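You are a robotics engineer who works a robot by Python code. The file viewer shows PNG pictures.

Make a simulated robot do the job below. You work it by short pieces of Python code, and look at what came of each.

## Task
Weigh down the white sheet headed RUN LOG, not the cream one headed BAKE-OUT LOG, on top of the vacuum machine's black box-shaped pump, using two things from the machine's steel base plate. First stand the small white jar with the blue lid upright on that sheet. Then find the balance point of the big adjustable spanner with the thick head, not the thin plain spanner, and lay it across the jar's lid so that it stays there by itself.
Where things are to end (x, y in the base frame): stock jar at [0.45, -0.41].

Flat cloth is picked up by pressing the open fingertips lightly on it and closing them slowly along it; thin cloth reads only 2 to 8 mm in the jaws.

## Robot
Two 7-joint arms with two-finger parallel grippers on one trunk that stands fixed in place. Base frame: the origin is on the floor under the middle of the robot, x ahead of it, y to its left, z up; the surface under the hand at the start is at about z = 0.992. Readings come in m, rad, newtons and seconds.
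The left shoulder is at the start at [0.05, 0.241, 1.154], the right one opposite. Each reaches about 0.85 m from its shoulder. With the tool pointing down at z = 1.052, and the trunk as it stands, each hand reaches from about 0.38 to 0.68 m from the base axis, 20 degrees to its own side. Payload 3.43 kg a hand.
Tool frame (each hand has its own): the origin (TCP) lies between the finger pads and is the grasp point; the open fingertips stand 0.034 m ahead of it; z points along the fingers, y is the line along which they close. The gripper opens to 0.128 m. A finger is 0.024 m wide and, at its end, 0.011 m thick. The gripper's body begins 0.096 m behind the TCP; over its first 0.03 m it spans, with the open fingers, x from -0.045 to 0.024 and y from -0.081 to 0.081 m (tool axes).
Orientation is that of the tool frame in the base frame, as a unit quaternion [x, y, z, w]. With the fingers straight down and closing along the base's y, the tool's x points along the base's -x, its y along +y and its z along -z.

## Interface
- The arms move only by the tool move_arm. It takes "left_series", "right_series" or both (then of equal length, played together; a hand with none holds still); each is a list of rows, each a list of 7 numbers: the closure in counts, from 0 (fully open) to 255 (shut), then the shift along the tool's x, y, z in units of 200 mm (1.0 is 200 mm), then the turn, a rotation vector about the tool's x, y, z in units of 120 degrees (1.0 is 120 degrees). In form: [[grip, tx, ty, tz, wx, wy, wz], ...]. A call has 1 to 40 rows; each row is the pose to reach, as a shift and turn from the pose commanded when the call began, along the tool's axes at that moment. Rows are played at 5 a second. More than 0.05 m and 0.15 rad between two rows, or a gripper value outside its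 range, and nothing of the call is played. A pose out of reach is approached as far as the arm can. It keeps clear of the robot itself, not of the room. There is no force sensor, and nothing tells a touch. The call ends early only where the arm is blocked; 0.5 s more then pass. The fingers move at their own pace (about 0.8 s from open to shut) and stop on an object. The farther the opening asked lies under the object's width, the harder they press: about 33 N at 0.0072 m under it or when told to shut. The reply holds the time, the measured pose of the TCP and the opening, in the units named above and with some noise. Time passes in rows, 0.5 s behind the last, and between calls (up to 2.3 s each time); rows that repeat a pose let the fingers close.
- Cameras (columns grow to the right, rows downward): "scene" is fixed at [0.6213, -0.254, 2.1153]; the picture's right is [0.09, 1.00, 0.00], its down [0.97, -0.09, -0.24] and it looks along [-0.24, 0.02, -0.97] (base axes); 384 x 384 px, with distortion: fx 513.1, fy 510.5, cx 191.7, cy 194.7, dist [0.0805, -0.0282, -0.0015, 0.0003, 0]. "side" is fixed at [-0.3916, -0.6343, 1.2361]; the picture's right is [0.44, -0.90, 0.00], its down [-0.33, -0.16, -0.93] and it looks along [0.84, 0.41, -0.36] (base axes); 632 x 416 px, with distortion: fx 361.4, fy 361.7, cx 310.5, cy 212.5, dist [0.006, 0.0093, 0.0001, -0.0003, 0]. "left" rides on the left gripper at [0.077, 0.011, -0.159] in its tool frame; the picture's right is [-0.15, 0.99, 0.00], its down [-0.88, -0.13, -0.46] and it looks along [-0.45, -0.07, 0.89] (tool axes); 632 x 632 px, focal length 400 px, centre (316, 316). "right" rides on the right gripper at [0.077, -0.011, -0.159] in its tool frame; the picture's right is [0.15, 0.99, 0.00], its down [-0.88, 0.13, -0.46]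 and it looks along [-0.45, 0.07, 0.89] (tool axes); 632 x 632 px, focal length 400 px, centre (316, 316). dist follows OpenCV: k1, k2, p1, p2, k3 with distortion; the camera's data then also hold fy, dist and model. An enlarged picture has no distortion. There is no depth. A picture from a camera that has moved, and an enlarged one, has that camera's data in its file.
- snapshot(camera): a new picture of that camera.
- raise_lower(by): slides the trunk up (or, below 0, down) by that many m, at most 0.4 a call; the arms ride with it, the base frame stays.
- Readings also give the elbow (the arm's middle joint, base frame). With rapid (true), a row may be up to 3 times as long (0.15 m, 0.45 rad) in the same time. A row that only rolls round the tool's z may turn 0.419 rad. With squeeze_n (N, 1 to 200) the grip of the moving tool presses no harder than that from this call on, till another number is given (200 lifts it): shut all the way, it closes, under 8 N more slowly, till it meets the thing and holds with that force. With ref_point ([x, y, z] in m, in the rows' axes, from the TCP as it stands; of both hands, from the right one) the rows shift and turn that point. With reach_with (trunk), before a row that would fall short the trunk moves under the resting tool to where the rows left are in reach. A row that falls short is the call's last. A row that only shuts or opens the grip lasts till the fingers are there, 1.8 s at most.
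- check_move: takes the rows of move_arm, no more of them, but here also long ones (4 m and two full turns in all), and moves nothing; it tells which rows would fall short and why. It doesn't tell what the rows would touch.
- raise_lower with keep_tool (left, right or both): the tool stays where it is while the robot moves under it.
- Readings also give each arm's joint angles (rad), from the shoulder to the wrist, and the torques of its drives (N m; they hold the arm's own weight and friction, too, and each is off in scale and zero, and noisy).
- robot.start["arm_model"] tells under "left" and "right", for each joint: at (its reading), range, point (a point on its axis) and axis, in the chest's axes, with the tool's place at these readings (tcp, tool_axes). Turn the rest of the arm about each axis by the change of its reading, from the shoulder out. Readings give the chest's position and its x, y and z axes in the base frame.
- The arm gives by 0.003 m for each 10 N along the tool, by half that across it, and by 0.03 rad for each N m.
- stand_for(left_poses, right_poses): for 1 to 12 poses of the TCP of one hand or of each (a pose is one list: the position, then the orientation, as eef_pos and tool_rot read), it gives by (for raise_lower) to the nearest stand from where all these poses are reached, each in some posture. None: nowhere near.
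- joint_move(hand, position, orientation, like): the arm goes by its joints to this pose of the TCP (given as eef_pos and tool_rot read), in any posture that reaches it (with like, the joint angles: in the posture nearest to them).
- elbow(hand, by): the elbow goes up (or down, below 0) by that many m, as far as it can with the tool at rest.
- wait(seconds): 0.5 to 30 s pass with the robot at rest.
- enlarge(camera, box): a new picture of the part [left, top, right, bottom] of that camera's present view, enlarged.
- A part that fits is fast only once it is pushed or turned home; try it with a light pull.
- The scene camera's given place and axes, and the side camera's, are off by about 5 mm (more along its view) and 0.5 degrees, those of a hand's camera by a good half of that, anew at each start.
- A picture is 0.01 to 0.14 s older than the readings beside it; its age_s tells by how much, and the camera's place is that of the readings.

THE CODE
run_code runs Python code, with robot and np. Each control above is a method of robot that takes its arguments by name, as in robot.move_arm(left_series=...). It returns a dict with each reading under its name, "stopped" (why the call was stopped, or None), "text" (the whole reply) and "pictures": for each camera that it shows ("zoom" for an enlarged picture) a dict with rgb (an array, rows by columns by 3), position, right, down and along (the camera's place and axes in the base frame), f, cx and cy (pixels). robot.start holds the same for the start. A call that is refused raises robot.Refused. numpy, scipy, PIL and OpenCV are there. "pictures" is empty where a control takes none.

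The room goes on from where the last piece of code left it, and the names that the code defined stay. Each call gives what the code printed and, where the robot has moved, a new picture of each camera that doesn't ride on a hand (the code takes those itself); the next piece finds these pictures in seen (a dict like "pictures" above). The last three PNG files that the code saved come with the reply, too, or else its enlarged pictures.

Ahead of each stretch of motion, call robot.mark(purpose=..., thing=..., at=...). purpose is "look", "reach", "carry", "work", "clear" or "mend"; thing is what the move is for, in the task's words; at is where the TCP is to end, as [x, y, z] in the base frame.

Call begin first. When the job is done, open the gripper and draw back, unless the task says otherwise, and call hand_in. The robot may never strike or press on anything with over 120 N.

Request:
begin()

```text
The code runs in /workdir/runs/start0.
t: 0.0
left_eef_pos: [0.3043, -0.0347, 1.2829]
left_tool_rot: [0.0, 1.0, 0.0, 0.0]
left_finger_gap: 0.1281
left_joint angles: [2.367, 0.019, -1.316, 1.218, 2.304, -2.011, 1.478]
left_joint torques: [9.03, 4.37, 4.3, -3.05, -0.01, -0.05, 0.04]
left_elbow: [0.2635, 0.2277, 1.3791]
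right_eef_pos: [0.4031, -0.4757, 1.1718]
right_tool_rot: [-0.001, 1.0, -0.001, 0.0]
right_finger_gap: 0.128
right_joint angles: [2.032, -0.168, 1.342, 1.388, 1.154, 1.927, 1.791]
right_joint torques: [13.06, -1.71, -5.82, -2.19, -0.14, 0.01, 0.04]
right_elbow: [0.3254, -0.2097, 1.2969]
trunk travel left (down, up): [-0.325, 0.076]
chest position: [-0.0002, 0.0001, 1.1545]
chest axes: [[1.0, 0.0, 0.0], [0.0, 1.0, 0.0], [0.0, 0.0, 1.0]]
at 0 s; pictures: scene, side
```

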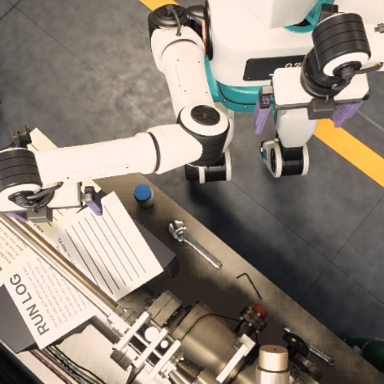

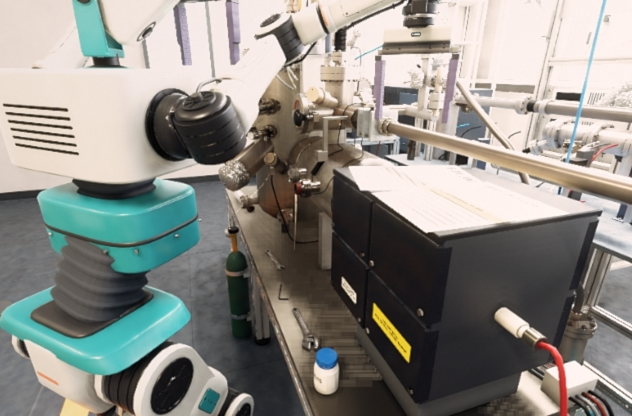

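```python
import json
print(robot.start.keys())
print(robot.start['arm_model'])
for k,v in robot.start['pictures'].items():
    print(k,{a:b for a,b in v.items() if a!='rgb'})
from PIL import Image
def save(p,name,s=1):
    im=Image.fromarray(np.asarray(p['rgb']).astype(np.uint8))
    if s!=1: im=im.resize((int(im.width*s),int(im.height*s)),Image.LANCZOS)
    im.save(name)
r=robot.enlarge(camera='scene',box=[0,150,200,350]); z1=r['pictures']['zoom']; save(z1,'z1.png'); print({a:b for a,b in z1.items() if a!='rgb'}, z1['rgb'].shape)
r=robot.enlarge(camera='scene',box=[120,170,280,330]); z2=r['pictures']['zoom']; save(z2,'z2.png')
r=robot.snapshot(camera='right'); p=r['pictures']['right']; save(p,'r0.png'); r0=p;print({a:b for a,b in p.items() if a!='rgb'})
```

```text
dict_keys(['stopped', 'text', 't', 'left_eef_pos', 'left_tool_rot', 'left_finger_gap', 'left_joint angles', 'left_joint torques', 'left_elbow', 'right_eef_pos', 'right_tool_rot', 'right_finger_gap', 'right_joint angles', 'right_joint torques', 'right_elbow', 'trunk travel left (down, up)', 'chest position', 'chest axes', 'pictures', 'arm_model'])
{'left': {'at': [2.36736, 0.01937, -1.31511, 1.21807, 2.30314, -2.0101, 1.47777], 'range': [[-1.15192, 2.96706], [-0.40143, 2.56563], [-2.56563, 2.56563], [0.03491, 2.51327], [-2.86234, 2.86234], [-2.00713, 2.00713], [-3.00197, 3.00197]], 'point': [[0.05, 0.1767, 0.0], [0.05, 0.2411, 0.0], [0.115, 0.243, 0.0665], [0.2633, 0.2278, 0.2254], [0.2857, 0.1484, 0.2783], [0.3029, -0.0354, 0.3651], [0.3029, -0.0355, 0.3101]], 'axis': [[0.0, -1.0, 0.0], [-0.715, 0.0, 0.6992], [-0.699, -0.0194, -0.7148], [0.6952, -0.2528, -0.6729], [-0.0841, 0.9011, -0.4255], [-0.9957, -0.093, 0.0], [0.0, 0.0002, 1.0]], 'slides': [False, False, False, False, False, False, False], 'tcp': [0.3029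, -0.0355, 0.1291], 'tool_axes': [[-1.0, -0.0001, 0.0], [-0.0001, 1.0, -0.0002], [0.0, -0.0002, -1.0]]}, 'right': {'at': [2.03104, -0.1672, 1.34268, 1.38736, 1.15279, 1.92667, 1.79106], 'range': [[-1.15192, 2.96706], [-0.40143, 2.56563], [-2.56563, 2.56563], [0.03491, 2.51327], [-2.86234, 2.86234], [-2.00713, 2.00713], [-3.00197, 3.00197]], 'point': [[0.05, -0.1768, 0.0], [0.05, -0.2412, 0.0], [0.1322, -0.2257, 0.0407], [0.3248, -0.2088, 0.1413], [0.3617, -0.2898, 0.1825], [0.4035, -0.4762, 0.2539], [0.4035, -0.4763, 0.1989]], 'axis': [[0.0, -1.0, 0.0], [0.4442, 0.0, -0.8959], [0.8834, 0.1664, 0.438], [0.4664, -0.223, -0.856], [0.2051, -0.9141, 0.3499], [0.9757, 0.2191, 0.0004], [0.0007, -0.0015, -1.0]], 'slides': [False, False, False, False, False, False, False], 'tcp': [0.4037, -0.4766, 0.0179], 'tool_axes': [[-1.0, -0.0007, -0.0007], [-0.0007, 1.0, -0.0015], [0.0007, -0.0015, -1.0]]}}
scene {'position': array([ 0.6213, -0.254 ,  2.1153]), 'right': array([0.0904, 0.9959, 0.    ]), 'down': array([ 0.9675, -0.0878, -0.2373]), 'along': array([-0.2364,  0.0215, -0.9714]), 'f': 513.1, 'cx': 191.7, 'cy': 194.7, 'fy': 510.5, 'dist': array([ 0.0805, -0.0282, -0.0015,  0.0003,  0.    ]), 'model': 'radial', 'age_s': 0.132}
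right {'position': array([ 0.3273, -0.487 ,  1.3283]), 'right': array([-0.1479,  0.989 , -0.0016]), 'down': array([0.8797, 0.1323, 0.4567]), 'along': array([ 0.4519,  0.0661, -0.8896]), 'f': 399.5, 'cx': 316.0, 'cy': 316.0, 'age_s': 0.11}
left {'position': array([ 0.225 , -0.0244,  1.4414]), 'right': array([0.1472, 0.9891, 0.0015]), 'down': array([ 0.8803, -0.1317,  0.4557]), 'along': array([ 0.4509, -0.0658, -0.8901]), 'f': 399.5, 'cx': 316.0, 'cy': 316.0, 'age_s': 0.122}
side {'position': array([-0.3916, -0.6343,  1.2361]), 'right': array([ 0.4423, -0.8969,  0.    ]), 'down': array([-0.3266, -0.161 , -0.9314]), 'along': array([ 0.8353,  0.4119, -0.3641]), 'f': 361.4, 'cx': 310.5, 'cy': 212.5, 'fy': 361.7, 'dist': array([ 0.006 ,  0.0093,  0.0001, -0.0003,  0.    ]), 'model': 'radial', 'age_s': 0.136}
{'position': array([ 0.6213, -0.254 ,  2.1153]), 'right': array([0.0904, 0.9959, 0.    ]), 'down': array([ 0.9675, -0.0878, -0.2373]), 'along': array([-0.2364,  0.0215, -0.9714]), 'f': 984.5, 'cx': 366.0, 'cy': 86.1, 'age_s': 0.132} (384, 384, 3)
{'position': array([ 0.3273, -0.487 ,  1.3283]), 'right': array([-0.1479,  0.989 , -0.0016]), 'down': array([0.8797, 0.1323, 0.4567]), 'along': array([ 0.4519,  0.0661, -0.8896]), 'f': 399.5, 'cx': 316.0, 'cy': 316.0, 'age_s': 0.11}
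at 0 s; pictures: z1.png, z2.png, r0.png
```

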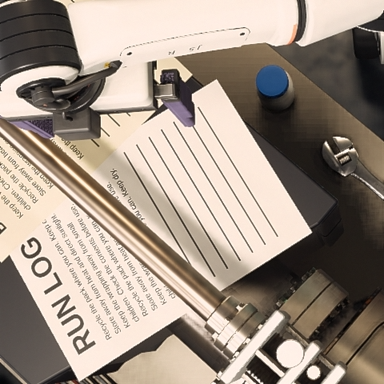

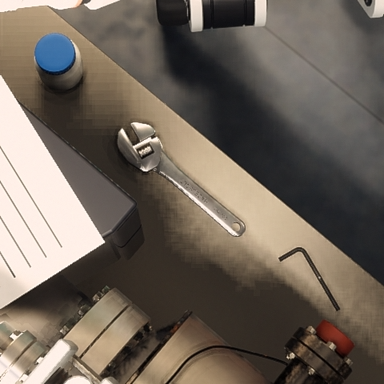

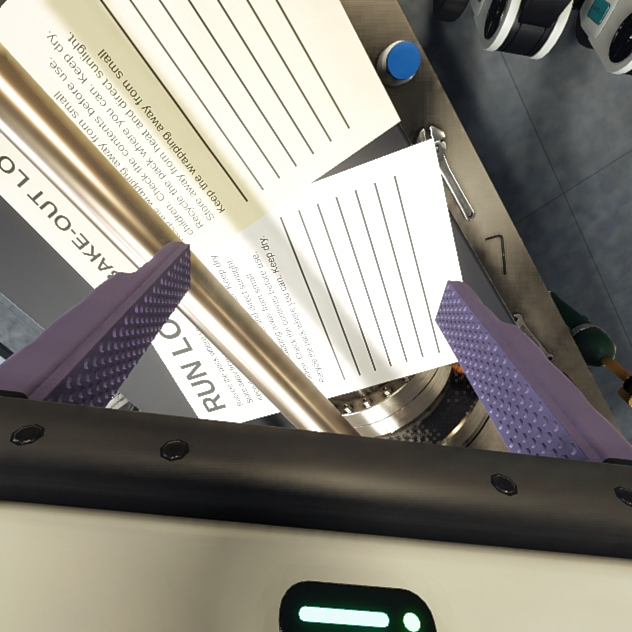

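```python
r=robot.enlarge(camera='side',box=[240,250,400,410]); s1=r['pictures']['zoom']; save(s1,'s1.png'); print({a:b for a,b in s1.items() if a!='rgb'}, s1['rgb'].shape)
r=robot.enlarge(camera='side',box=[310,60,632,280]); s2=r['pictures']['zoom']; save(s2,'s2.png'); print({a:b for a,b in s2.items() if a!='rgb'}, s2['rgb'].shape)
r=robot.snapshot(camera='left'); l0=r['pictures']['left']; save(l0,'l0.png')
```

```text
{'position': array([-0.3916, -0.6343,  1.2361]), 'right': array([ 0.4423, -0.8969,  0.    ]), 'down': array([-0.3266, -0.161 , -0.9314]), 'along': array([ 0.8353,  0.4119, -0.3641]), 'f': 941.0, 'cx': 291.1, 'cy': -97.5, 'age_s': 0.136} (415, 632, 3)
{'position': array([-0.3916, -0.6343,  1.2361]), 'right': array([ 0.4423, -0.8969,  0.    ]), 'down': array([-0.3266, -0.161 , -0.9314]), 'along': array([ 0.8353,  0.4119, -0.3641]), 'f': 682.8, 'cx': 21.9, 'cy': 287.5, 'age_s': 0.136} (415, 632, 3)
at 0 s; pictures: s1.png, s2.png, l0.png
```

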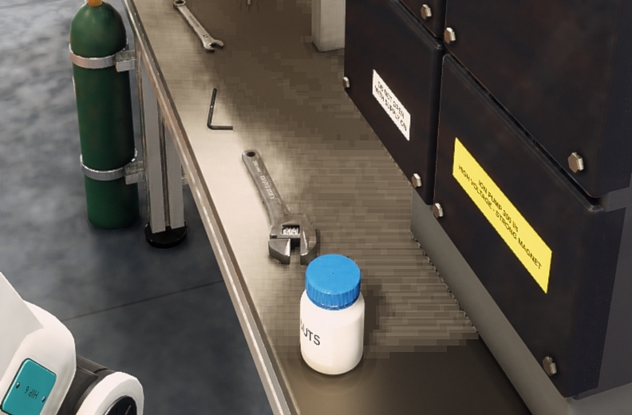

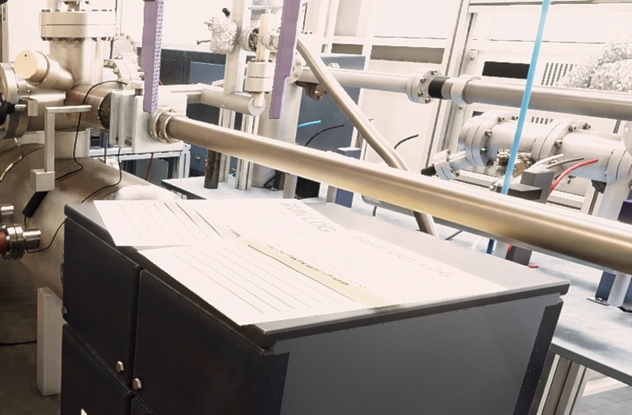

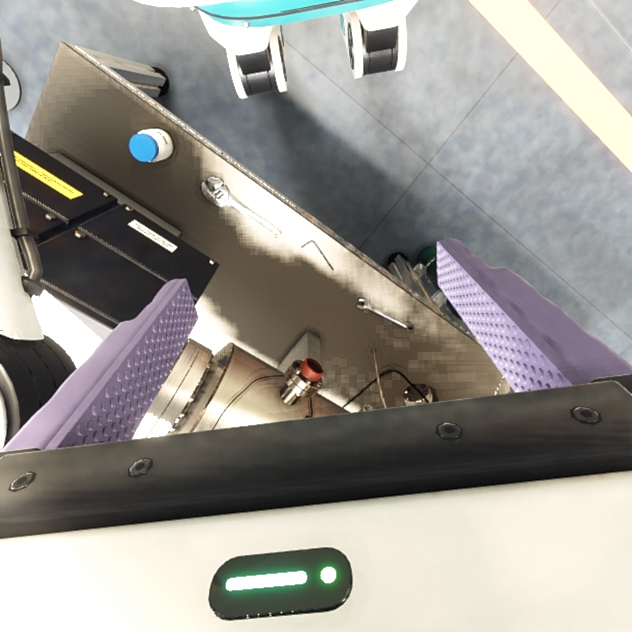

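```python
import cv2
def ray(p,u,v):
    f=p['f']; fy=p.get('fy',f)
    if 'dist' in p and p['dist'] is not None:
        K=np.array([[f,0,p['cx']],[0,fy,p['cy']],[0,0,1]])
        x,y=cv2.undistortPoints(np.array([[[u,v]]],float),K,np.array(p['dist'],float))[0,0]
    else:
        x=(u-p['cx'])/f;y=(v-p['cy'])/fy
    d=np.array(p['along'])+x*np.array(p['right'])+y*np.array(p['down'])
    return np.array(p['position']),d/np.linalg.norm(d)
def onz(p,u,v,z):
    o,d=ray(p,u,v); return o+d*(z-o[2])/d[2]
def tri(*obs):
    A=np.zeros((3,3));b=np.zeros(3);rs=[]
    for p,u,v in obs:
        o,d=ray(p,u,v);M=np.eye(3)-np.outer(d,d);A+=M;b+=M@o;rs.append((o,d))
    X=np.linalg.solve(A,b)
    return X,[round(float(np.linalg.norm(np.cross(X-o,d))),4) for o,d in rs]
def proj(p,X):
    d=np.array(X)-p['position']; z=d@p['along']; x=d@p['right']/z;y=d@p['down']/z
    if 'dist' in p and p['dist'] is not None:
        k1,k2,p1,p2,k3=p['dist'];r2=x*x+y*y;g=1+k1*r2+k2*r2*r2+k3*r2**3
        x,y=x*g+2*p1*x*y+p2*(r2+2*x*x),y*g+p1*(r2+2*y*y)+2*p2*x*y
    return np.array([p['cx']+p['f']*x,p['cy']+p.get('fy',p['f'])*y])
def zoom(cam,box,name=None):
    p=robot.enlarge(camera=cam,box=[int(b) for b in box])['pictures']['zoom']
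    if name: save(p,name)
    return p
np.set_printoptions(precision=4,suppress=True)
l1=zoom('left',[110,105,300,295],'l1.png')
r1=zoom('right',[330,30,530,230],'r1.png')
z3=zoom('scene',[160,205,230,275]); save(z3,'z3.png',2)
```

```text
at 0 s; pictures: l1.png, r1.png, z3.png
```

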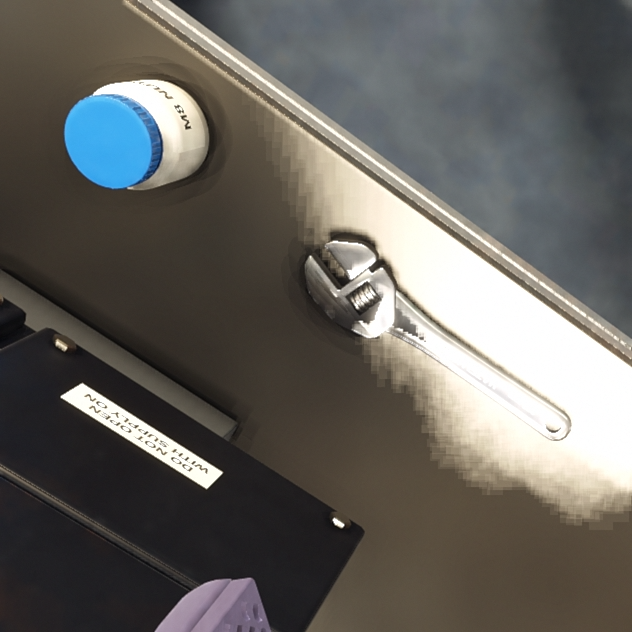

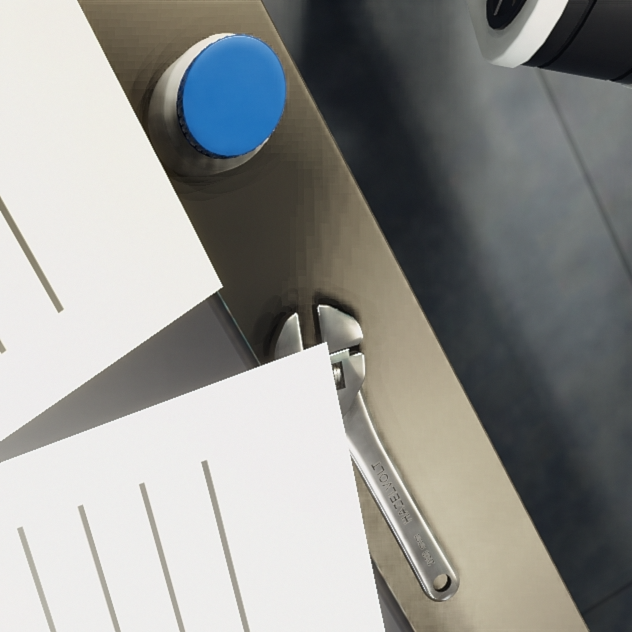

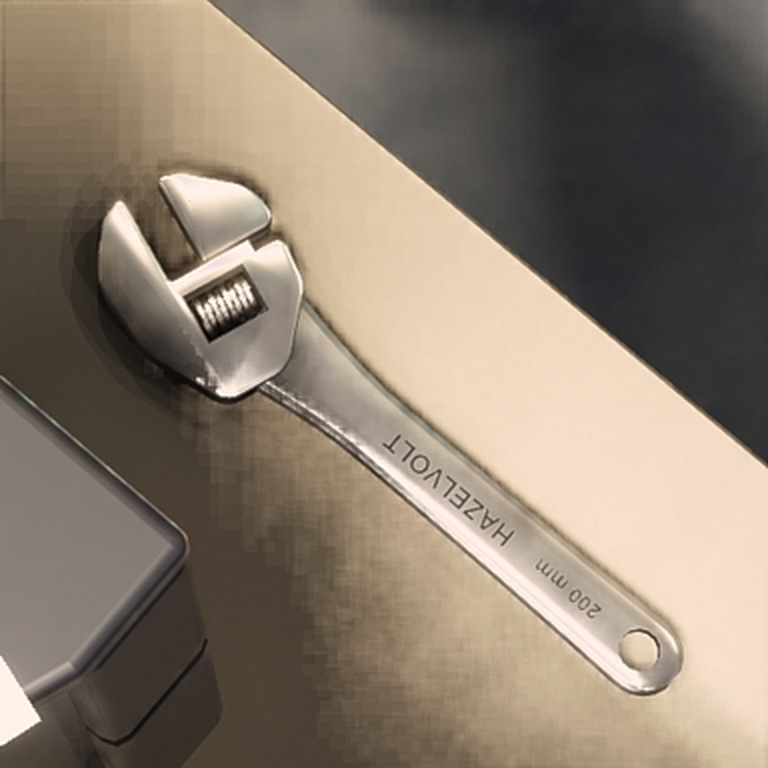

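```python
lid=tri((l1,109,141),(r1,234,95),(z2,54.5,52.5),(s1,333,271)); print('lid',lid)
hole=tri((l1,554,425),(r1,442,582),(z3,319.5,324),(s1,250,155)); print('hole',hole)
print('hole',tri((l1,554,425),(r1,442,582)))
print('lid',tri((l1,109,141),(r1,234,95)))
print('tip movable',tri((l1,328,243),(r1,319,306),(z3,81,89)))
print('tip fixed',tri((l1,310,256),(r1,297,313),(z3,60,101)))
# sheet corners
print('white near-left', tri((r1,327,342),(z1,193,92),(s2,116,246)))
print('white near-left', tri((r1,327,342),(z1,217,79),(s2,116,246)))
print('white near-right', tri((r0,457,361),(z1,313,236),(s2,93,201)))
print('cream', tri((r1,222,287),(s2,138,251)))
for uv in [(434,139),(457,361),(224,424),(160,300)]: print(onz(r0,*uv,0.992))
for uv in [(217,79),(313,236),(78,380),(10,255)]: print(onz(z1,*uv,0.992))
print(proj(r0,[0.45,-0.41,0.992]),proj(z1,[0.45,-0.41,0.992]))
```

```text
lid (array([ 0.2362, -0.366 ,  0.6062]), [0.0028, 0.003, 0.0048, 0.0015])
hole (array([ 0.4631, -0.1544,  0.5156]), [0.0022, 0.0021, 0.0027, 0.0011])
hole (array([ 0.4645, -0.1525,  0.5129]), [0.0011, 0.0011])
lid (array([ 0.2378, -0.3647,  0.6015]), [0.0008, 0.0008])
tip movable (array([ 0.3188, -0.2776,  0.5241]), [0.0025, 0.0032, 0.0042])
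tip fixed (array([ 0.3248, -0.2902,  0.5276]), [0.0022, 0.0027, 0.0036])
white near-left (array([ 0.3333, -0.4095,  0.9993]), [0.0118, 0.0217, 0.0117])
white near-left (array([ 0.3285, -0.3997,  0.9967]), [0.005, 0.0044, 0.0022])
white near-right (array([ 0.5207, -0.3065,  0.9931]), [0.0104, 0.0044, 0.0068])
cream (array([ 0.3249, -0.4256,  0.9936]), [0.0017, 0.0017])
[ 0.333  -0.3948  0.992 ]
[ 0.5273 -0.3146  0.992 ]
[ 0.6452 -0.5423  0.992 ]
[ 0.5032 -0.6076  0.992 ]
[ 0.3235 -0.403   0.992 ]
[ 0.5165 -0.3047  0.992 ]
[ 0.6493 -0.5731  0.992 ]
[ 0.5069 -0.6465  0.992 ]
[381.0196 276.6154] [216.9301 186.026 ]
at 0 s; pictures: none, as the robot has not moved
```

```python
for uv in [(64,208),(262,335),(570,283)]: print('pump',onz(s2,*uv,0.992))
for uv in [(93,201),(116,246),(138,251),(240,325),(508,289)]: print('sheet',onz(s2,*uv,0.992))
for uv in [(185,537),(72,668),(0,378)]: print('pump scene',onz(z3,uv[0]/2,uv[1]/2,0.992))
S0=robot.start['pictures']['scene']; D0=robot.start['pictures']['side']
print('corner', tri((z3,185/2,540/2),(s2,64,208)))
# plate edge
for uv in [(130,5),(632,350)]: print('edge l',onz(l1,*uv,0.512))
for uv in [(260,0),(590,630)]: print('edge r',onz(r1,*uv,0.512))
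print(onz(l0,63,42,0.512))
z4=zoom('scene',[0,200,190,384]); save(z4,'z4.png',2)
s3=zoom('side',[200,0,500,330]); save(s3,'s3.png',1.5)
r2=zoom('right',[150,100,500,450],'r2.png')
```

```text
pump [ 0.4683 -0.2759  0.992 ]
pump [ 0.1594 -0.5857  0.992 ]
pump [ 0.4216 -0.8436  0.992 ]
sheet [ 0.5236 -0.2982  0.992 ]
sheet [ 0.3356 -0.3977  0.992 ]
sheet [ 0.3291 -0.4262  0.992 ]
sheet [ 0.1719 -0.5658  0.992 ]
sheet [ 0.3747 -0.7856  0.992 ]
pump scene [ 0.4786 -0.2738  0.992 ]
pump scene [ 0.5027 -0.2984  0.992 ]
pump scene [ 0.4433 -0.3083  0.992 ]
corner (array([ 0.4785, -0.2729,  0.9892]), [0.0011, 0.0011])
edge l [ 0.1655 -0.3617  0.512 ]
edge l [ 0.4198 -0.0892  0.512 ]
edge r [ 0.184  -0.3463  0.512 ]
edge r [ 0.4814 -0.0462  0.512 ]
[ 0.035  -0.4891  0.512 ]
at 0 s; pictures: z4.png, s3.png, r2.png
```

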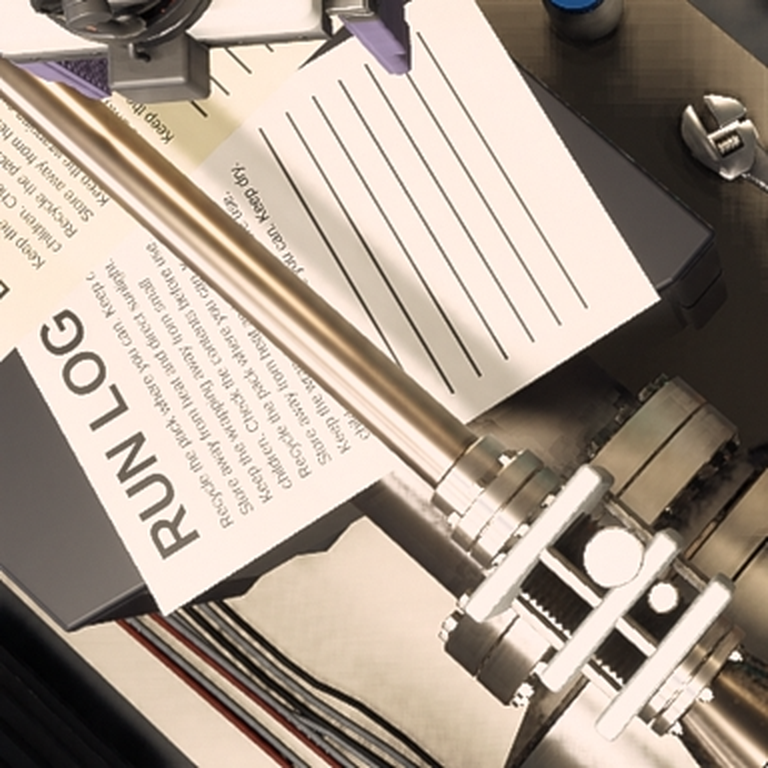

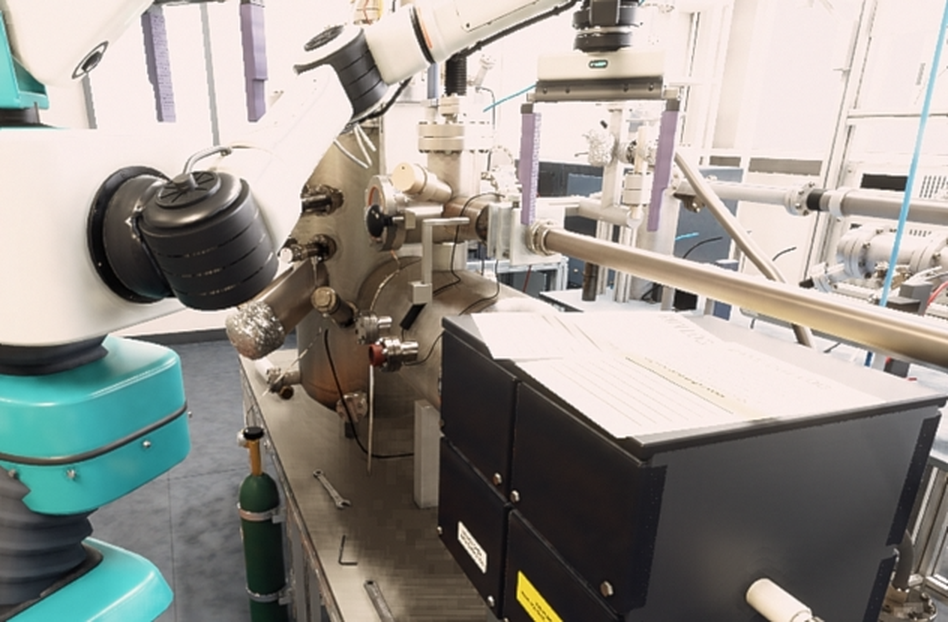

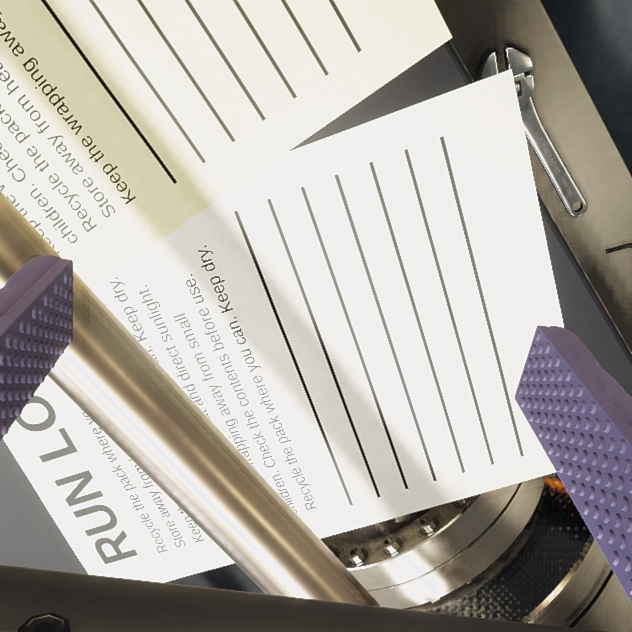

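```python
def plane(p,a,b):
    o,d1=ray(p,*a);_,d2=ray(p,*b);n=np.cross(d1,d2);return n/np.linalg.norm(n),o
def midplane(p,e1,e2):
    n1,o=plane(p,*e1);n2,_=plane(p,*e2); n=n1+n2;return n/np.linalg.norm(n),o,np.arccos(n1@n2)
A=midplane(z4,((10,31),(237.5,217.5)),((0,55),(217.5,242.5)))
B=midplane(s2,((170,115),(632,215)),((168,137),(632,273)))
C=midplane(r0,((0,47),(350,433)),((0,130),(300,428)))
for P1,P2 in((A,B),(B,C)):
    d=np.cross(P1[0],P2[0]);d/=np.linalg.norm(d)
    for y in (-0.35,-0.45,-0.55,-0.65):
        X=np.linalg.solve(np.array([P1[0],P2[0],[0,1,0]]),[P1[0]@P1[1],P2[0]@P2[1],y]);print(X)
    print(d,'diam',np.linalg.norm(np.cross(X-B[1],d))*B[2],np.linalg.norm(np.cross(X-A[1],d))*A[2])
print('rod end',tri((z4,455/2,460/2),(s2,168,126)))
print('valve top',tri((z4,612/2,557/2),(s2,128,68)))
print('red knob',tri((S0,258,312),(l0,312,370),(s3,377/1.5,355/1.5)))
```

```text
[ 0.6407 -0.35    1.0927]
[ 0.545  -0.45    1.0927]
[ 0.4494 -0.55    1.0927]
[ 0.3537 -0.65    1.0927]
[0.6912 0.7226 0.0001] diam 0.040861370903164336 0.03762304680543754
[ 0.6425 -0.35    1.0924]
[ 0.5414 -0.45    1.0934]
[ 0.4402 -0.55    1.0944]
[ 0.339  -0.65    1.0955]
[-0.7112 -0.7029  0.0073] diam 0.03902184608721036 0.03765731502195998
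rod end (array([ 0.5869, -0.3936,  1.0981]), [0.0098, 0.0098])
valve top (array([ 0.6355, -0.3159,  1.1714]), [0.0112, 0.0112])
red knob (array([ 0.6169, -0.0929,  0.8724]), [0.0042, 0.0044, 0.0017])
at 0 s; pictures: none, as the robot has not moved
```

```python
from scipy.spatial.transform import Rotation as Rot, Slerp
from scipy.optimize import least_squares
AM=robot.start['arm_model']
def fk(q,hand='right',chest=np.array([0,0,1.1545])):
    m=AM[hand];R=np.eye(3);t=np.zeros(3);pts=[];axs=[]
    for i in range(7):
        p=np.array(m['point'][i]);a=np.array(m['axis'][i]);a=a/np.linalg.norm(a)
        pts.append(R@p+t+chest);axs.append(R@a)
        Ri=Rot.from_rotvec(a*(q[i]-m['at'][i])).as_matrix()
        t=t+R@(p-Ri@p);R=R@Ri
    T=np.array(m['tool_axes']).T
    return R@np.array(m['tcp'])+t+chest,R@T,np.array(pts),np.array(axs)
U=np.array([0.714,0.700,0]);U/=np.linalg.norm(U);N=np.array([-U[1],U[0],0]);C0=np.array([0.4785,-0.273,0])
def un(X):X=np.array(X);return np.array([(X-C0)@U,(X-C0)@N,X[2]])
def fromun(u,n,z):return C0+u*U+n*N+np.array([0,0,z])
def Rdown(yaw):  # yaw in deg about base z from the start orientation
    return (Rot.from_euler('z',yaw,degrees=True)*Rot.from_quat([0,1,0,0]))
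lo,hi=np.array(AM['right']['range']).T
def iks(P,R,chest=np.array([0,0,1.1545]),n=40,seed=0):
    rng=np.random.default_rng(seed);out=[]
    for k in range(n):
        q0=lo+(hi-lo)*rng.random(7)
        def f(q):
            p,r,_,_=fk(q,chest=chest);return np.r_[p-P,0.2*(Rot.from_matrix(r)*R.inv()).as_rotvec()]
        s=least_squares(f,q0,bounds=(lo,hi),max_nfev=60)
        if s.cost<1e-8: out.append(s.x)
    return out
print('jar',un([0.237,-0.365,0.6]),'span',un([0.36,-0.245,0.52]),'target',un([0.45,-0.41,1]),'rod',un([0.545,-0.45,1.093]),'near corner',un([0.1594,-0.5857,1]))
state={'pos':np.array(robot.start['right_eef_pos']),'rot':Rot.from_quat(robot.start['right_tool_rot'])}
def rows_from(poses,pos=None,rot=None):
    pos=state['pos'] if pos is None else pos; rot=state['rot'] if rot is None else rot
    out=[]
    for g,P,R in poses:
        t=rot.inv().apply(np.array(P)-pos)/0.2
        w=(rot.inv()*R).as_rotvec()/np.radians(120)
        out.append([float(g)]+[float(x) for x in t]+[float(x) for x in w])
    return out
r=robot.check_move(right_series=rows_from([(0,[0.25,-0.35,1.13],Rdown(-45)),(0,[0.237,-0.365,0.9],Rdown(-45)),(0,[0.237,-0.365,0.57],Rdown(-45))]))
print(r)
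```

```text
jar [-0.2369  0.1034  0.6   ] span [-0.065  0.103  0.52 ] target [-0.1163 -0.0779  1.    ] rod [-0.0764 -0.1729  1.093 ] near corner [-0.4468  0.0001  1.    ]
{'stopped': None, 'text': "right hand would fall short: row 1, 2, 3 (row 1: the arm would meet the robot's body; short by 0.093 m and 0.367 rad; another posture of the arm reaches the last pose; with reach_with the robot looks for a place from which the rows are in reach)", 'right hand would fall short': "row 1, 2, 3 (row 1: the arm would meet the robot's body; short by 0.093 m and 0.367 rad; another posture of the arm reaches the last pose; with reach_with the robot looks for a place from which the rows are in reach)", 'pictures': {}}
at 0 s; pictures: scene, side
```

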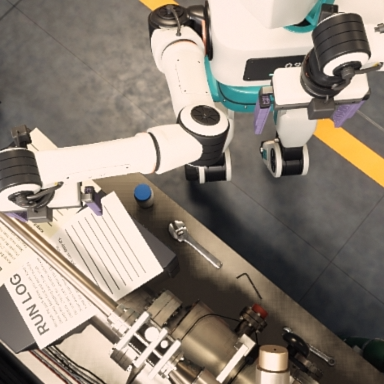

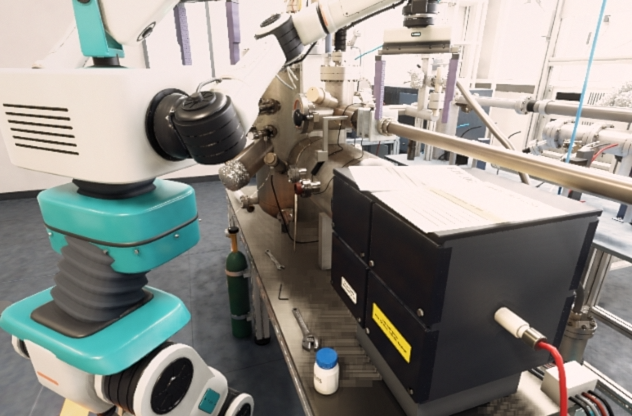

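```python
q0=np.array(robot.start['right_joint angles'])
def segpts(a,b,n=8): return [a+(b-a)*t for t in np.linspace(0,1,n)]
def pumpdist(X):
    u,n,z=un(X); d=np.array([max(-0.447-u,u-0.0,0),max(n-0.0,-0.37-n,0),max(z-0.992,0)]);return np.linalg.norm(d)
def clear(q,chest=np.array([0,0,1.1545])):
    p,r,pts,ax=fk(q,chest=chest)
    return min(pumpdist(x) for x in segpts(pts[1],pts[3])+segpts(pts[3],pts[5]))
def show(P,R,n=40,chest=np.array([0,0,1.1545])):
    S=iks(np.array(P),R,n=n,chest=chest)
    S=sorted(S,key=lambda q:(np.sign(q[5]),q[2]))
    print('pose',P)
    for q in S:
        p,r,pts,ax=fk(q,chest=chest);print(np.round(q,2),'elb',np.round(pts[3],3),'clr',round(clear(q,chest),3))
show([0.237,-0.365,0.57],Rdown(-45),30)
show([0.45,-0.41,1.06],Rdown(-45),30)
show([0.36,-0.245,0.546],Rdown(45),30)
```

```text
pose [0.237, -0.365, 0.57]
[ 1.22  0.99 -2.54  1.78  0.65 -0.5   2.27] elb [ 0.214 -0.494  1.077] clr 0.05
[ 1.15  1.03 -2.44  1.78  0.68 -0.54  2.17] elb [ 0.199 -0.501  1.072] clr 0.053
[ 1.07  1.08 -2.32  1.78  0.71 -0.58  2.09] elb [ 0.184 -0.507  1.066] clr 0.057
[ 0.6   1.17 -1.7   1.78  0.75 -0.73  1.8 ] elb [ 0.125 -0.519  1.039] clr 0.077
[-0.39  0.76 -0.27  1.78  0.59 -1.18  1.15] elb [-0.019 -0.452  0.937] clr 0.103
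[-0.39  0.14  0.28  1.78  0.23 -1.44  0.54] elb [-0.048 -0.29   0.864] clr 0.103
[-0.36  0.06  0.35  1.78  0.17 -1.46  0.46] elb [-0.042 -0.266  0.859] clr 0.103
[-0.09 -0.35  0.81  1.78 -0.17 -1.46 -0.05] elb [ 0.036 -0.147  0.859] clr 0.103
[ 1.13 -0.31  2.4   1.78 -0.74 -0.86 -1.21] elb [ 0.314 -0.16   1.012] clr 0.103
[ 2.96  2.12  2.47  1.78  0.7  -1.    1.42] elb [ 0.034 -0.499  0.982] clr 0.103
[ 2.93  2.13  2.5   1.78  0.69 -1.01  1.4 ] elb [ 0.03  -0.497  0.979] clr 0.103
[ 2.9   2.16  2.56  1.78  0.68 -1.03  1.37] elb [ 0.022 -0.492  0.973] clr 0.103
[-0.27  0.96 -0.54  1.78 -2.47  1.05 -1.79] elb [ 0.017 -0.489  0.969] clr 0.103
[ 2.97  2.11  2.45  1.78 -2.44  0.99 -1.71] elb [ 0.036 -0.5    0.983] clr 0.103
[ 2.9   2.17  2.57  1.78 -2.46  1.03 -1.77] elb [ 0.022 -0.492  0.973] clr 0.103
pose [0.45, -0.41, 1.06]
[ 1.66  1.14 -1.23  1.59  1.62 -1.99  1.25] elb [ 0.196 -0.515  1.174] clr 0.184
[ 1.65  1.14 -1.23  1.59  1.62 -1.99  1.25] elb [ 0.196 -0.515  1.173] clr 0.183
[-0.38  2.52  0.08  1.59  2.49 -1.23  0.86] elb [ 0.162 -0.421  1.382] clr 0.304
[-0.38  2.49  0.11  1.59  2.46 -1.24  0.89] elb [ 0.161 -0.427  1.377] clr 0.304
[ 2.59 -0.02  2.56  1.59 -2.8  -1.12  0.13] elb [ 0.226 -0.246  1.411] clr 0.304
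[ 1.65  1.14 -1.22  1.59 -1.53  1.99 -1.89] elb [ 0.197 -0.515  1.172] clr 0.182
[-0.41  2.38  0.24  1.59 -0.82  1.32 -2.17] elb [ 0.158 -0.451  1.357] clr 0.304
[ 1.89 -0.4   1.54  1.59  1.27  1.71  2.71] elb [ 0.328 -0.139  1.247] clr 0.286
pose [0.36, -0.245, 0.546]
[ 1.27  0.45 -2.56  1.44  1.22 -0.46  0.59] elb [ 0.317 -0.365  1.054] clr 0.06
[ 0.22  0.55 -0.78  1.44  0.57 -1.25 -0.19] elb [ 0.122 -0.392  0.892] clr 0.103
[ 0.05  0.33 -0.39  1.44  0.33 -1.37 -0.45] elb [ 0.083 -0.334  0.86 ] clr 0.103
[ 0.    0.18 -0.21  1.44  0.18 -1.41 -0.61] elb [ 0.071 -0.294  0.849] clr 0.103
[-0.01  0.11 -0.12  1.44  0.11 -1.42 -0.68] elb [ 0.068 -0.273  0.846] clr 0.103
[-0.01  0.05 -0.05  1.44  0.05 -1.43 -0.74] elb [ 0.066 -0.256  0.845] clr 0.103
[ 1.11  0.6  -2.24  1.44 -2.03  0.65 -2.71] elb [ 0.282 -0.403  1.025] clr 0.053
[ 0.97  0.67 -2.01  1.44 -2.1   0.77 -2.81] elb [ 0.256 -0.419  1.004] clr 0.053
[ 0.27  0.59 -0.88  1.44 -2.52  1.22  3.  ] elb [ 0.132 -0.401  0.901] clr 0.103
[ 0.26  0.59 -0.87  1.44 -2.52  1.22  3.  ] elb [ 0.131 -0.4    0.9  ] clr 0.103
[ 0.16  0.49 -0.66  1.44 -2.64  1.29  2.88] elb [ 0.109 -0.377  0.882] clr 0.103
[ 0.07  0.36 -0.44  1.44 -2.78  1.36  2.73] elb [ 0.088 -0.343  0.863] clr 0.103
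[ 0.05  0.32 -0.38  1.44 -2.82  1.37  2.68] elb [ 0.083 -0.332  0.859] clr 0.103
at 0 s; pictures: none, as the robot has not moved
```

```python
def chk(poses,label=''):
    r=robot.check_move(right_series=rows_from(poses)); print(label,'->',r['text'])
def PU(u,n,z): return fromun(u,n,z)
print(un(state['pos']))
for ulat in (-0.237,-0.15,-0.08):
  for yaw in (-45,-15,):
    chk([(0,PU(ulat,0.0,1.10),Rdown(yaw/2)),(0,PU(ulat,0.10,1.02),Rdown(yaw)),(0,PU(ulat,0.11,0.9),Rdown(yaw)),(0,PU(ulat,0.11,0.8),Rdown(yaw)),(0,PU(-0.237,0.103,0.68),Rdown(yaw)),(0,PU(-0.237,0.103,0.57),Rdown(yaw))],f'{ulat} {yaw}')
```

```text
[-0.1957 -0.092   1.1718]
-0.237 -45 -> right hand would fall short: row 2, 3, 4 (row 2: the arm would meet the robot's body; short by 0.056 m and 0.175 rad; another posture of the arm reaches the last pose; with reach_with the robot looks for a place from which the rows are in reach)
-0.237 -15 -> right hand would fall short: row 2, 3, 4 (row 2: the arm would meet the robot's body; short by 0.056 m and 0.07 rad; another posture of the arm reaches the last pose; with reach_with the robot looks for a place from which the rows are in reach)
-0.15 -45 -> right hand would fall short: row 2, 3, 4, 5 (row 2: the arm would meet the robot's body; short by 0.118 m and 0.367 rad; another posture of the arm reaches the last pose; with reach_with the robot looks for a place from which the rows are in reach)
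-0.15 -15 -> right hand would fall short: row 2, 3, 4, 5 (row 2: the arm would meet the robot's body; short by 0.118 m and 0.122 rad; another posture of the arm reaches the last pose; with reach_with the robot looks for a place from which the rows are in reach)
-0.08 -45 -> right hand would fall short: row 1, 2, 3, 4, 5, 6 (row 1: the arm would meet the robot's body; short by 0.011 m and 0.017 rad; another posture of the arm reaches the last pose; with reach_with the robot looks for a place from which the rows are in reach)
-0.08 -15 -> right hand would fall short: row 1, 2, 3, 4, 5, 6 (row 1: the arm would meet the robot's body; short by 0.011 m and 0.0 rad; another posture of the arm reaches the last pose; with reach_with the robot looks for a place from which the rows are in reach)
at 0 s; pictures: scene, side
```

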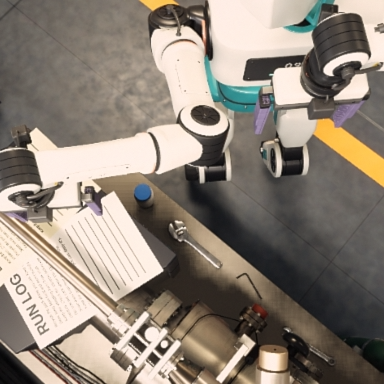

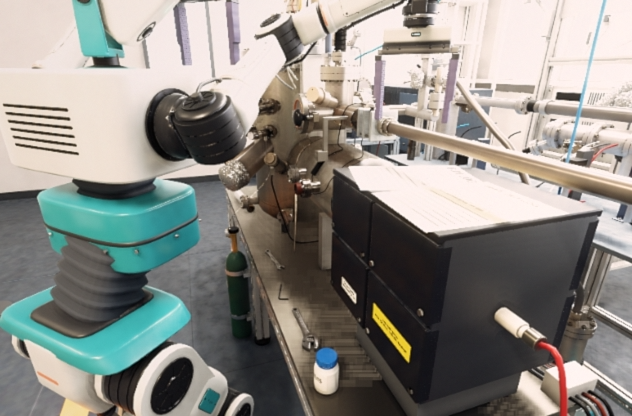

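```python
L0=np.array(robot.start['left_eef_pos']);LR0=Rot.from_quat(robot.start['left_tool_rot'])
def chk2(poses,lposes,label=''):
    r=robot.check_move(right_series=rows_from(poses),left_series=rows_from(lposes,L0,LR0)); print(label,'->',r['text'])
for Lg in ([0.36,0.2,1.25],[0.40,0.25,1.15]):
 for ulat in (-0.237,-0.1):
    yaw=-45
    ps=[(0,state['pos'],state['rot']),(0,PU(ulat,0.0,1.10),Rdown(yaw/2)),(0,PU(ulat,0.10,1.02),Rdown(yaw)),(0,PU(ulat,0.11,0.9),Rdown(yaw)),(0,PU(ulat,0.11,0.8),Rdown(yaw)),(0,PU(-0.237,0.103,0.68),Rdown(yaw)),(0,PU(-0.237,0.103,0.57),Rdown(yaw))]
    chk2(ps,[(0,Lg,LR0)]*len(ps),f'{Lg} {ulat} {yaw}')
```

```text
[0.36, 0.2, 1.25] -0.237 -45 -> right hand would fall short: row 3, 4, 5 (row 3: the arm would meet the robot's body; short by 0.056 m and 0.175 rad; another posture of the arm reaches the last pose; with reach_with the robot looks for a place from which the rows are in reach)
[0.36, 0.2, 1.25] -0.1 -45 -> right hand would fall short: row 2, 3, 4, 5, 6 (row 2: the arm would meet the robot's body; short by 0.007 m and 0.017 rad; another posture of the arm reaches the last pose; with reach_with the robot looks for a place from which the rows are in reach)
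[0.4, 0.25, 1.15] -0.237 -45 -> right hand would fall short: row 3, 4 (row 3: the arm would meet the robot's body; short by 0.057 m and 0.192 rad; another posture of the arm reaches the last pose; with reach_with the robot looks for a place from which the rows are in reach)
[0.4, 0.25, 1.15] -0.1 -45 -> right hand would fall short: row 2, 3, 4, 5, 6 (row 2: the arm would meet the robot's body; short by 0.01 m and 0.017 rad; another posture of the arm reaches the last pose; with reach_with the robot looks for a place from which the rows are in reach)
at 0 s; pictures: scene, side
```

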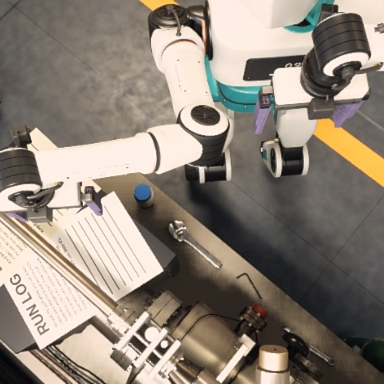

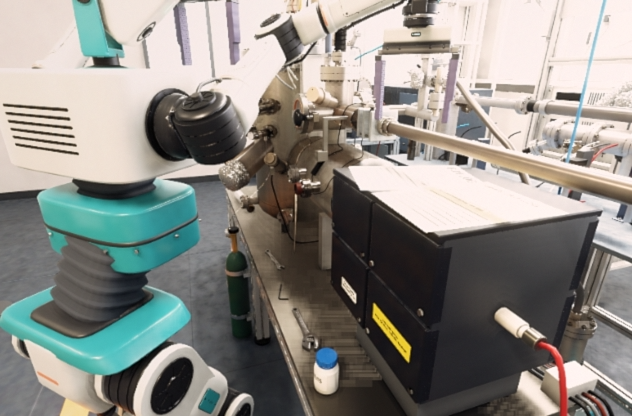

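```python
CH=np.array([0,0,1.1545])
def swivel(q,chest=CH):
    p,r,pts,ax=fk(q,chest=chest);S,E,W=pts[1],pts[3],pts[5]
    a=(W-S)/np.linalg.norm(W-S);up=np.array([0,0,1.])-a*a[2];up/=np.linalg.norm(up);side=np.cross(up,a) # side = left of the arm's line
    e=E-S;return np.degrees(np.arctan2(e@side,e@up))
def iksw(P,R,sw,qi,chest=CH):
    def f(q):
        p,r,_,_=fk(q,chest=chest);d=(swivel(q,chest)-sw+180)%360-180
        return np.r_[p-P,0.2*(Rot.from_matrix(r)*R.inv()).as_rotvec(),0.002*d]
    s=least_squares(f,qi,max_nfev=40,method='lm');return s.x,s.cost<1e-8
def scan(P,R,qi,chest=CH,sws=range(75,-136,-15),verbose=True):
    q=qi;res=[];first=None
    for sw in sws:
        q,ok=iksw(np.array(P),R,sw,q,chest)
        if first is None:first=q
        m=np.minimum(q-lo,hi-q)
        res.append((sw,q,m.min()))
        if verbose: print('  ',sw,np.round(q,2),'elb',np.round(fk(q,chest=chest)[2][3],2),'clr',round(clear(q,chest),3),'OK' if m.min()>0 and ok else 'lim'+str([i+1 for i in range(7) if m[i]<0]))
    return first
print(swivel(q0))
q=q0
for P,y in [(state['pos'],0),(PU(-0.237,0,1.10),-22),(PU(-0.237,0.1,1.05),-45),(PU(-0.237,0.1,0.9),-45),(PU(-0.237,0.1,0.75),-45),(PU(-0.237,0.1,0.57),-45)]:
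    print(P,y); q=scan(P,Rdown(y),q,sws=range(60,-106,-15))
```

```text
85.85181522765652
[ 0.4031 -0.4757  1.1718] 0
   60 [ 2.32 -0.18  1.75  1.39  0.84  1.68  1.95] elb [ 0.28 -0.21  1.36] clr 0.359 OK
   45 [ 2.48 -0.13  1.97  1.39  0.65  1.56  2.08] elb [ 0.25 -0.22  1.39] clr 0.361 OK
   30 [ 2.62 -0.05  2.19  1.39  0.45  1.48  2.22] elb [ 0.21 -0.24  1.42] clr 0.361 OK
   15 [2.75 0.06 2.39 1.39 0.23 1.42 2.38] elb [ 0.18 -0.27  1.43] clr 0.361 OK
   0 [ 2.85  0.19  2.58  1.39 -0.    1.4   2.56] elb [ 0.15 -0.31  1.44] clr 0.361 lim[3]
   -15 [ 2.92  0.34  2.77  1.39 -0.23  1.42  2.73] elb [ 0.13 -0.35  1.43] clr 0.361 lim[3]
   -30 [ 2.97  0.5   2.95  1.39 -0.45  1.48  2.89] elb [ 0.11 -0.39  1.42] clr 0.361 lim[1, 3]
   -45 [ 2.99  0.66  3.14  1.39 -0.65  1.56  3.03] elb [ 0.11 -0.43  1.39] clr 0.357 lim[1, 3, 7]
   -60 [ 2.97  0.82  3.36  1.39 -0.84  1.68  3.16] elb [ 0.11 -0.47  1.36] clr 0.346 lim[1, 3, 7]
   -75 [ 2.87  0.98  3.64  1.39 -1.03  1.82  3.26] elb [ 0.11 -0.49  1.32] clr 0.324 lim[3, 7]
   -90 [ 2.67  1.11  4.02  1.39 -1.2   1.97  3.34] elb [ 0.13 -0.51  1.28] clr 0.293 lim[3, 7]
   -105 [ 2.3   1.17  4.56  1.39 -1.37  2.13  3.39] elb [ 0.15 -0.52  1.24] clr 0.256 lim[3, 6, 7]
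[ 0.3093 -0.4389  1.1   ] -22
   60 [ 2.33 -0.39  1.73  1.96  0.86  1.46  2.05] elb [ 0.27 -0.14  1.35] clr 0.344 OK
   45 [ 2.55 -0.33  1.95  1.96  0.69  1.31  2.21] elb [ 0.22 -0.16  1.4 ] clr 0.344 OK
   30 [ 2.75 -0.23  2.16  1.96  0.49  1.19  2.4 ] elb [ 0.18 -0.19  1.43] clr 0.344 OK
   15 [ 2.92 -0.1   2.34  1.96  0.26  1.1   2.63] elb [ 0.13 -0.23  1.45] clr 0.344 OK
   0 [ 3.06  0.06  2.49  1.96 -0.    1.08  2.87] elb [ 0.09 -0.27  1.46] clr 0.344 lim[1]
   -15 [ 3.18  0.24  2.63  1.96 -0.26  1.1   3.12] elb [ 0.06 -0.33  1.45] clr 0.344 lim[1, 3, 7]
   -30 [ 3.28  0.43  2.74  1.96 -0.49  1.19  3.35] elb [ 0.03 -0.38  1.43] clr 0.344 lim[1, 3, 7]
   -45 [ 3.36  0.64  2.85  1.96 -0.69  1.31  3.54] elb [ 0.02 -0.43  1.4 ] clr 0.344 lim[1, 3, 7]
   -60 [ 3.43  0.84  2.96  1.96 -0.86  1.46  3.7 ] elb [ 0.01 -0.48  1.36] clr 0.344 lim[1, 3, 7]
   -75 [ 3.48  1.06  3.07  1.96 -1.01  1.64  3.83] elb [ 0.02 -0.51  1.3 ] clr 0.334 lim[1, 3, 7]
   -90 [ 3.47  1.27  3.22  1.96 -1.13  1.84  3.94] elb [ 0.04 -0.54  1.25] clr 0.286 lim[1, 3, 7]
   -105 [ 3.12  1.48  3.73  1.96 -1.24  2.04  4.02] elb [ 0.07 -0.55  1.19] clr 0.225 lim[1, 3, 6, 7]
[ 0.2393 -0.3675  1.05  ] -45
   60 [ 2.41 -0.64  1.79  2.38  0.88  1.33  2.34] elb [ 0.23 -0.07  1.35] clr 0.311 lim[2]
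   45 [ 2.68 -0.55  2.05  2.38  0.74  1.15  2.52] elb [ 0.18 -0.09  1.39] clr 0.311 lim[2]
   30 [ 2.91 -0.42  2.26  2.38  0.54  1.    2.75] elb [ 0.13 -0.13  1.43] clr 0.311 lim[2]
   15 [ 3.09 -0.25  2.43  2.38  0.29  0.9   3.02] elb [ 0.08 -0.18  1.46] clr 0.311 lim[1, 7]
   0 [ 3.23 -0.06  2.56  2.38  0.    0.87  3.34] elb [ 0.04 -0.23  1.46] clr 0.311 lim[1, 7]
   -15 [ 3.36  0.15  2.66  2.38 -0.29  0.9   3.65] elb [ 0.   -0.3   1.46] clr 0.311 lim[1, 3, 7]
   -30 [ 3.46  0.36  2.74  2.38 -0.54  1.    3.93] elb [-0.02 -0.36  1.43] clr 0.311 lim[1, 3, 7]
   -45 [ 3.56  0.58  2.8   2.38 -0.74  1.15  4.16] elb [-0.04 -0.42  1.39] clr 0.311 lim[1, 3, 7]
   -60 [ 3.66  0.81  2.84  2.38 -0.88  1.33  4.34] elb [-0.04 -0.47  1.35] clr 0.311 lim[1, 3, 7]
   -75 [ 3.78  1.04  2.85  2.38 -0.99  1.53  4.48] elb [-0.02 -0.51  1.29] clr 0.311 lim[1, 3, 7]
   -90 [ 3.97  1.27  2.78  2.38 -1.07  1.74  4.61] elb [-0.   -0.54  1.23] clr 0.282 lim[1, 3, 7]
   -105 [ 4.75  1.47  2.11  2.38 -1.13  1.96  4.73] elb [ 0.03 -0.55  1.16] clr 0.215 lim[1, 7]
[ 0.2393 -0.3675  0.9   ] -45
   60 [ 2.09 -0.48  2.11  2.51  1.5   1.05  2.04] elb [ 0.3  -0.11  1.29] clr 0.175 lim[2]
   45 [ 2.3  -0.33  2.29  2.51  1.41  0.79  2.07] elb [ 0.28 -0.15  1.34] clr 0.175 OK
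   30 [ 2.48 -0.16  2.42  2.51  1.27  0.55  2.17] elb [ 0.25 -0.2   1.39] clr 0.175 OK
   15 [2.63 0.03 2.52 2.51 0.95 0.32 2.43] elb [ 0.21 -0.26  1.42] clr 0.175 OK
   0 [ 2.77  0.24  2.6   2.51 -0.    0.19  3.34] elb [ 0.17 -0.32  1.43] clr 0.175 lim[3, 7]
   -15 [ 2.9   0.45  2.65  2.51 -0.95  0.32  4.25] elb [ 0.13 -0.39  1.42] clr 0.175 lim[3, 7]
   -30 [ 3.03  0.67  2.67  2.51 -1.27  0.55  4.51] elb [ 0.09 -0.44  1.39] clr 0.175 lim[1, 3, 7]
   -45 [ 3.19  0.89  2.65  2.51 -1.41  0.79  4.6 ] elb [ 0.06 -0.49  1.34] clr 0.175 lim[1, 3, 7]
   -60 [ 3.42  1.1   2.54  2.51 -1.5   1.05  4.64] elb [ 0.03 -0.52  1.29] clr 0.175 lim[1, 7]
   -75 [ 3.88  1.28  2.21  2.51 -1.58  1.3   4.65] elb [ 0.01 -0.54  1.22] clr 0.175 lim[1, 7]
   -90 [ 4.84  1.34  1.37  2.51 -1.65  1.55  4.64] elb [-0.   -0.55  1.14] clr 0.175 lim[1, 7]
   -105 [ 5.58  1.21  0.75  2.51 -1.72  1.8   4.61] elb [-0.   -0.54  1.07] clr 0.166 lim[1, 7]
[ 0.2393 -0.3675  0.75  ] -45
   60 [ 1.68 -0.31  2.4   2.31  2.09  0.93  1.8 ] elb [ 0.35 -0.16  1.17] clr 0.1 OK
   45 [ 1.83 -0.13  2.55  2.31  2.11  0.72  1.63] elb [ 0.35 -0.21  1.22] clr 0.1 OK
   30 [1.95 0.08 2.66 2.31 2.2  0.52 1.4 ] elb [ 0.34 -0.27  1.25] clr 0.1 lim[3]
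   15 [2.05 0.29 2.76 2.31 2.47 0.34 1.  ] elb [ 0.32 -0.34  1.27] clr 0.1 lim[3]
   0 [2.14 0.51 2.84 2.31 3.14 0.25 0.2 ] elb [ 0.29 -0.4   1.28] clr 0.099 lim[3, 5]
   -15 [ 2.21  0.74  2.91  2.31  3.81  0.34 -0.6 ] elb [ 0.24 -0.45  1.27] clr 0.097 lim[3, 5]
   -30 [ 2.28  0.97  2.97  2.31  4.08  0.52 -1.01] elb [ 0.19 -0.5   1.25] clr 0.097 lim[3, 5]
   -45 [ 2.36  1.21  3.01  2.31  4.17  0.72 -1.24] elb [ 0.14 -0.53  1.22] clr 0.097 lim[3, 5]
   -60 [ 2.49  1.44  3.    2.31  4.19  0.93 -1.4 ] elb [ 0.09 -0.55  1.17] clr 0.099 lim[3, 5]
   -75 [ 2.3   1.68  3.3   2.31  4.16  1.14 -1.55] elb [ 0.04 -0.55  1.12] clr 0.1 lim[3, 5]
   -90 [ 2.46  1.91  3.27  2.31  4.11  1.35 -1.69] elb [ 0.   -0.53  1.06] clr 0.1 lim[3, 5]
   -105 [ 2.53  2.14  3.31  2.31  4.03  1.54 -1.83] elb [-0.03 -0.5   1.01] clr 0.1 lim[3, 5]
[ 0.2393 -0.3675  0.57  ] -45
   60 [ 1.23 -0.18  2.55  1.78  2.37  0.75  1.78] elb [ 0.33 -0.2   1.04] clr 0.1 OK
   45 [ 1.32 -0.    2.73  1.78  2.4   0.61  1.54] elb [ 0.35 -0.25  1.06] clr 0.1 lim[3]
   30 [1.39 0.19 2.89 1.78 2.5  0.48 1.23] elb [ 0.35 -0.3   1.08] clr 0.08 lim[3]
   15 [1.42 0.38 3.05 1.78 2.74 0.37 0.79] elb [ 0.33 -0.36  1.09] clr 0.062 lim[3]
   0 [1.42 0.58 3.22 1.78 3.14 0.33 0.2 ] elb [ 0.3  -0.41  1.1 ] clr 0.05 lim[3, 5]
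   -15 [ 1.38  0.78  3.42  1.78  3.54  0.37 -0.4 ] elb [ 0.27 -0.46  1.09] clr 0.046 lim[3, 5]
   -30 [ 1.25  0.96  3.69  1.78  3.78  0.48 -0.84] elb [ 0.22 -0.49  1.08] clr 0.048 lim[3, 5]
   -45 [ 0.99  1.11  4.09  1.78  3.88  0.61 -1.15] elb [ 0.17 -0.51  1.06] clr 0.061 lim[3, 5]
   -60 [ 0.53  1.18  4.68  1.78  3.91  0.75 -1.38] elb [ 0.12 -0.52  1.04] clr 0.08 lim[3, 5]
   -75 [ 0.05  1.12  5.28  1.78  3.89  0.89 -1.59] elb [ 0.07 -0.51  1.01] clr 0.1 lim[3, 5]
   -90 [-0.24  0.98  5.7   1.78  3.83  1.03 -1.78] elb [ 0.02 -0.49  0.97] clr 0.1 lim[3, 5]
   -105 [-0.37  0.8   5.98  1.78  3.76  1.15 -1.96] elb [-0.01 -0.46  0.94] clr 0.1 lim[3, 5]
at 0 s; pictures: none, as the robot has not moved
```

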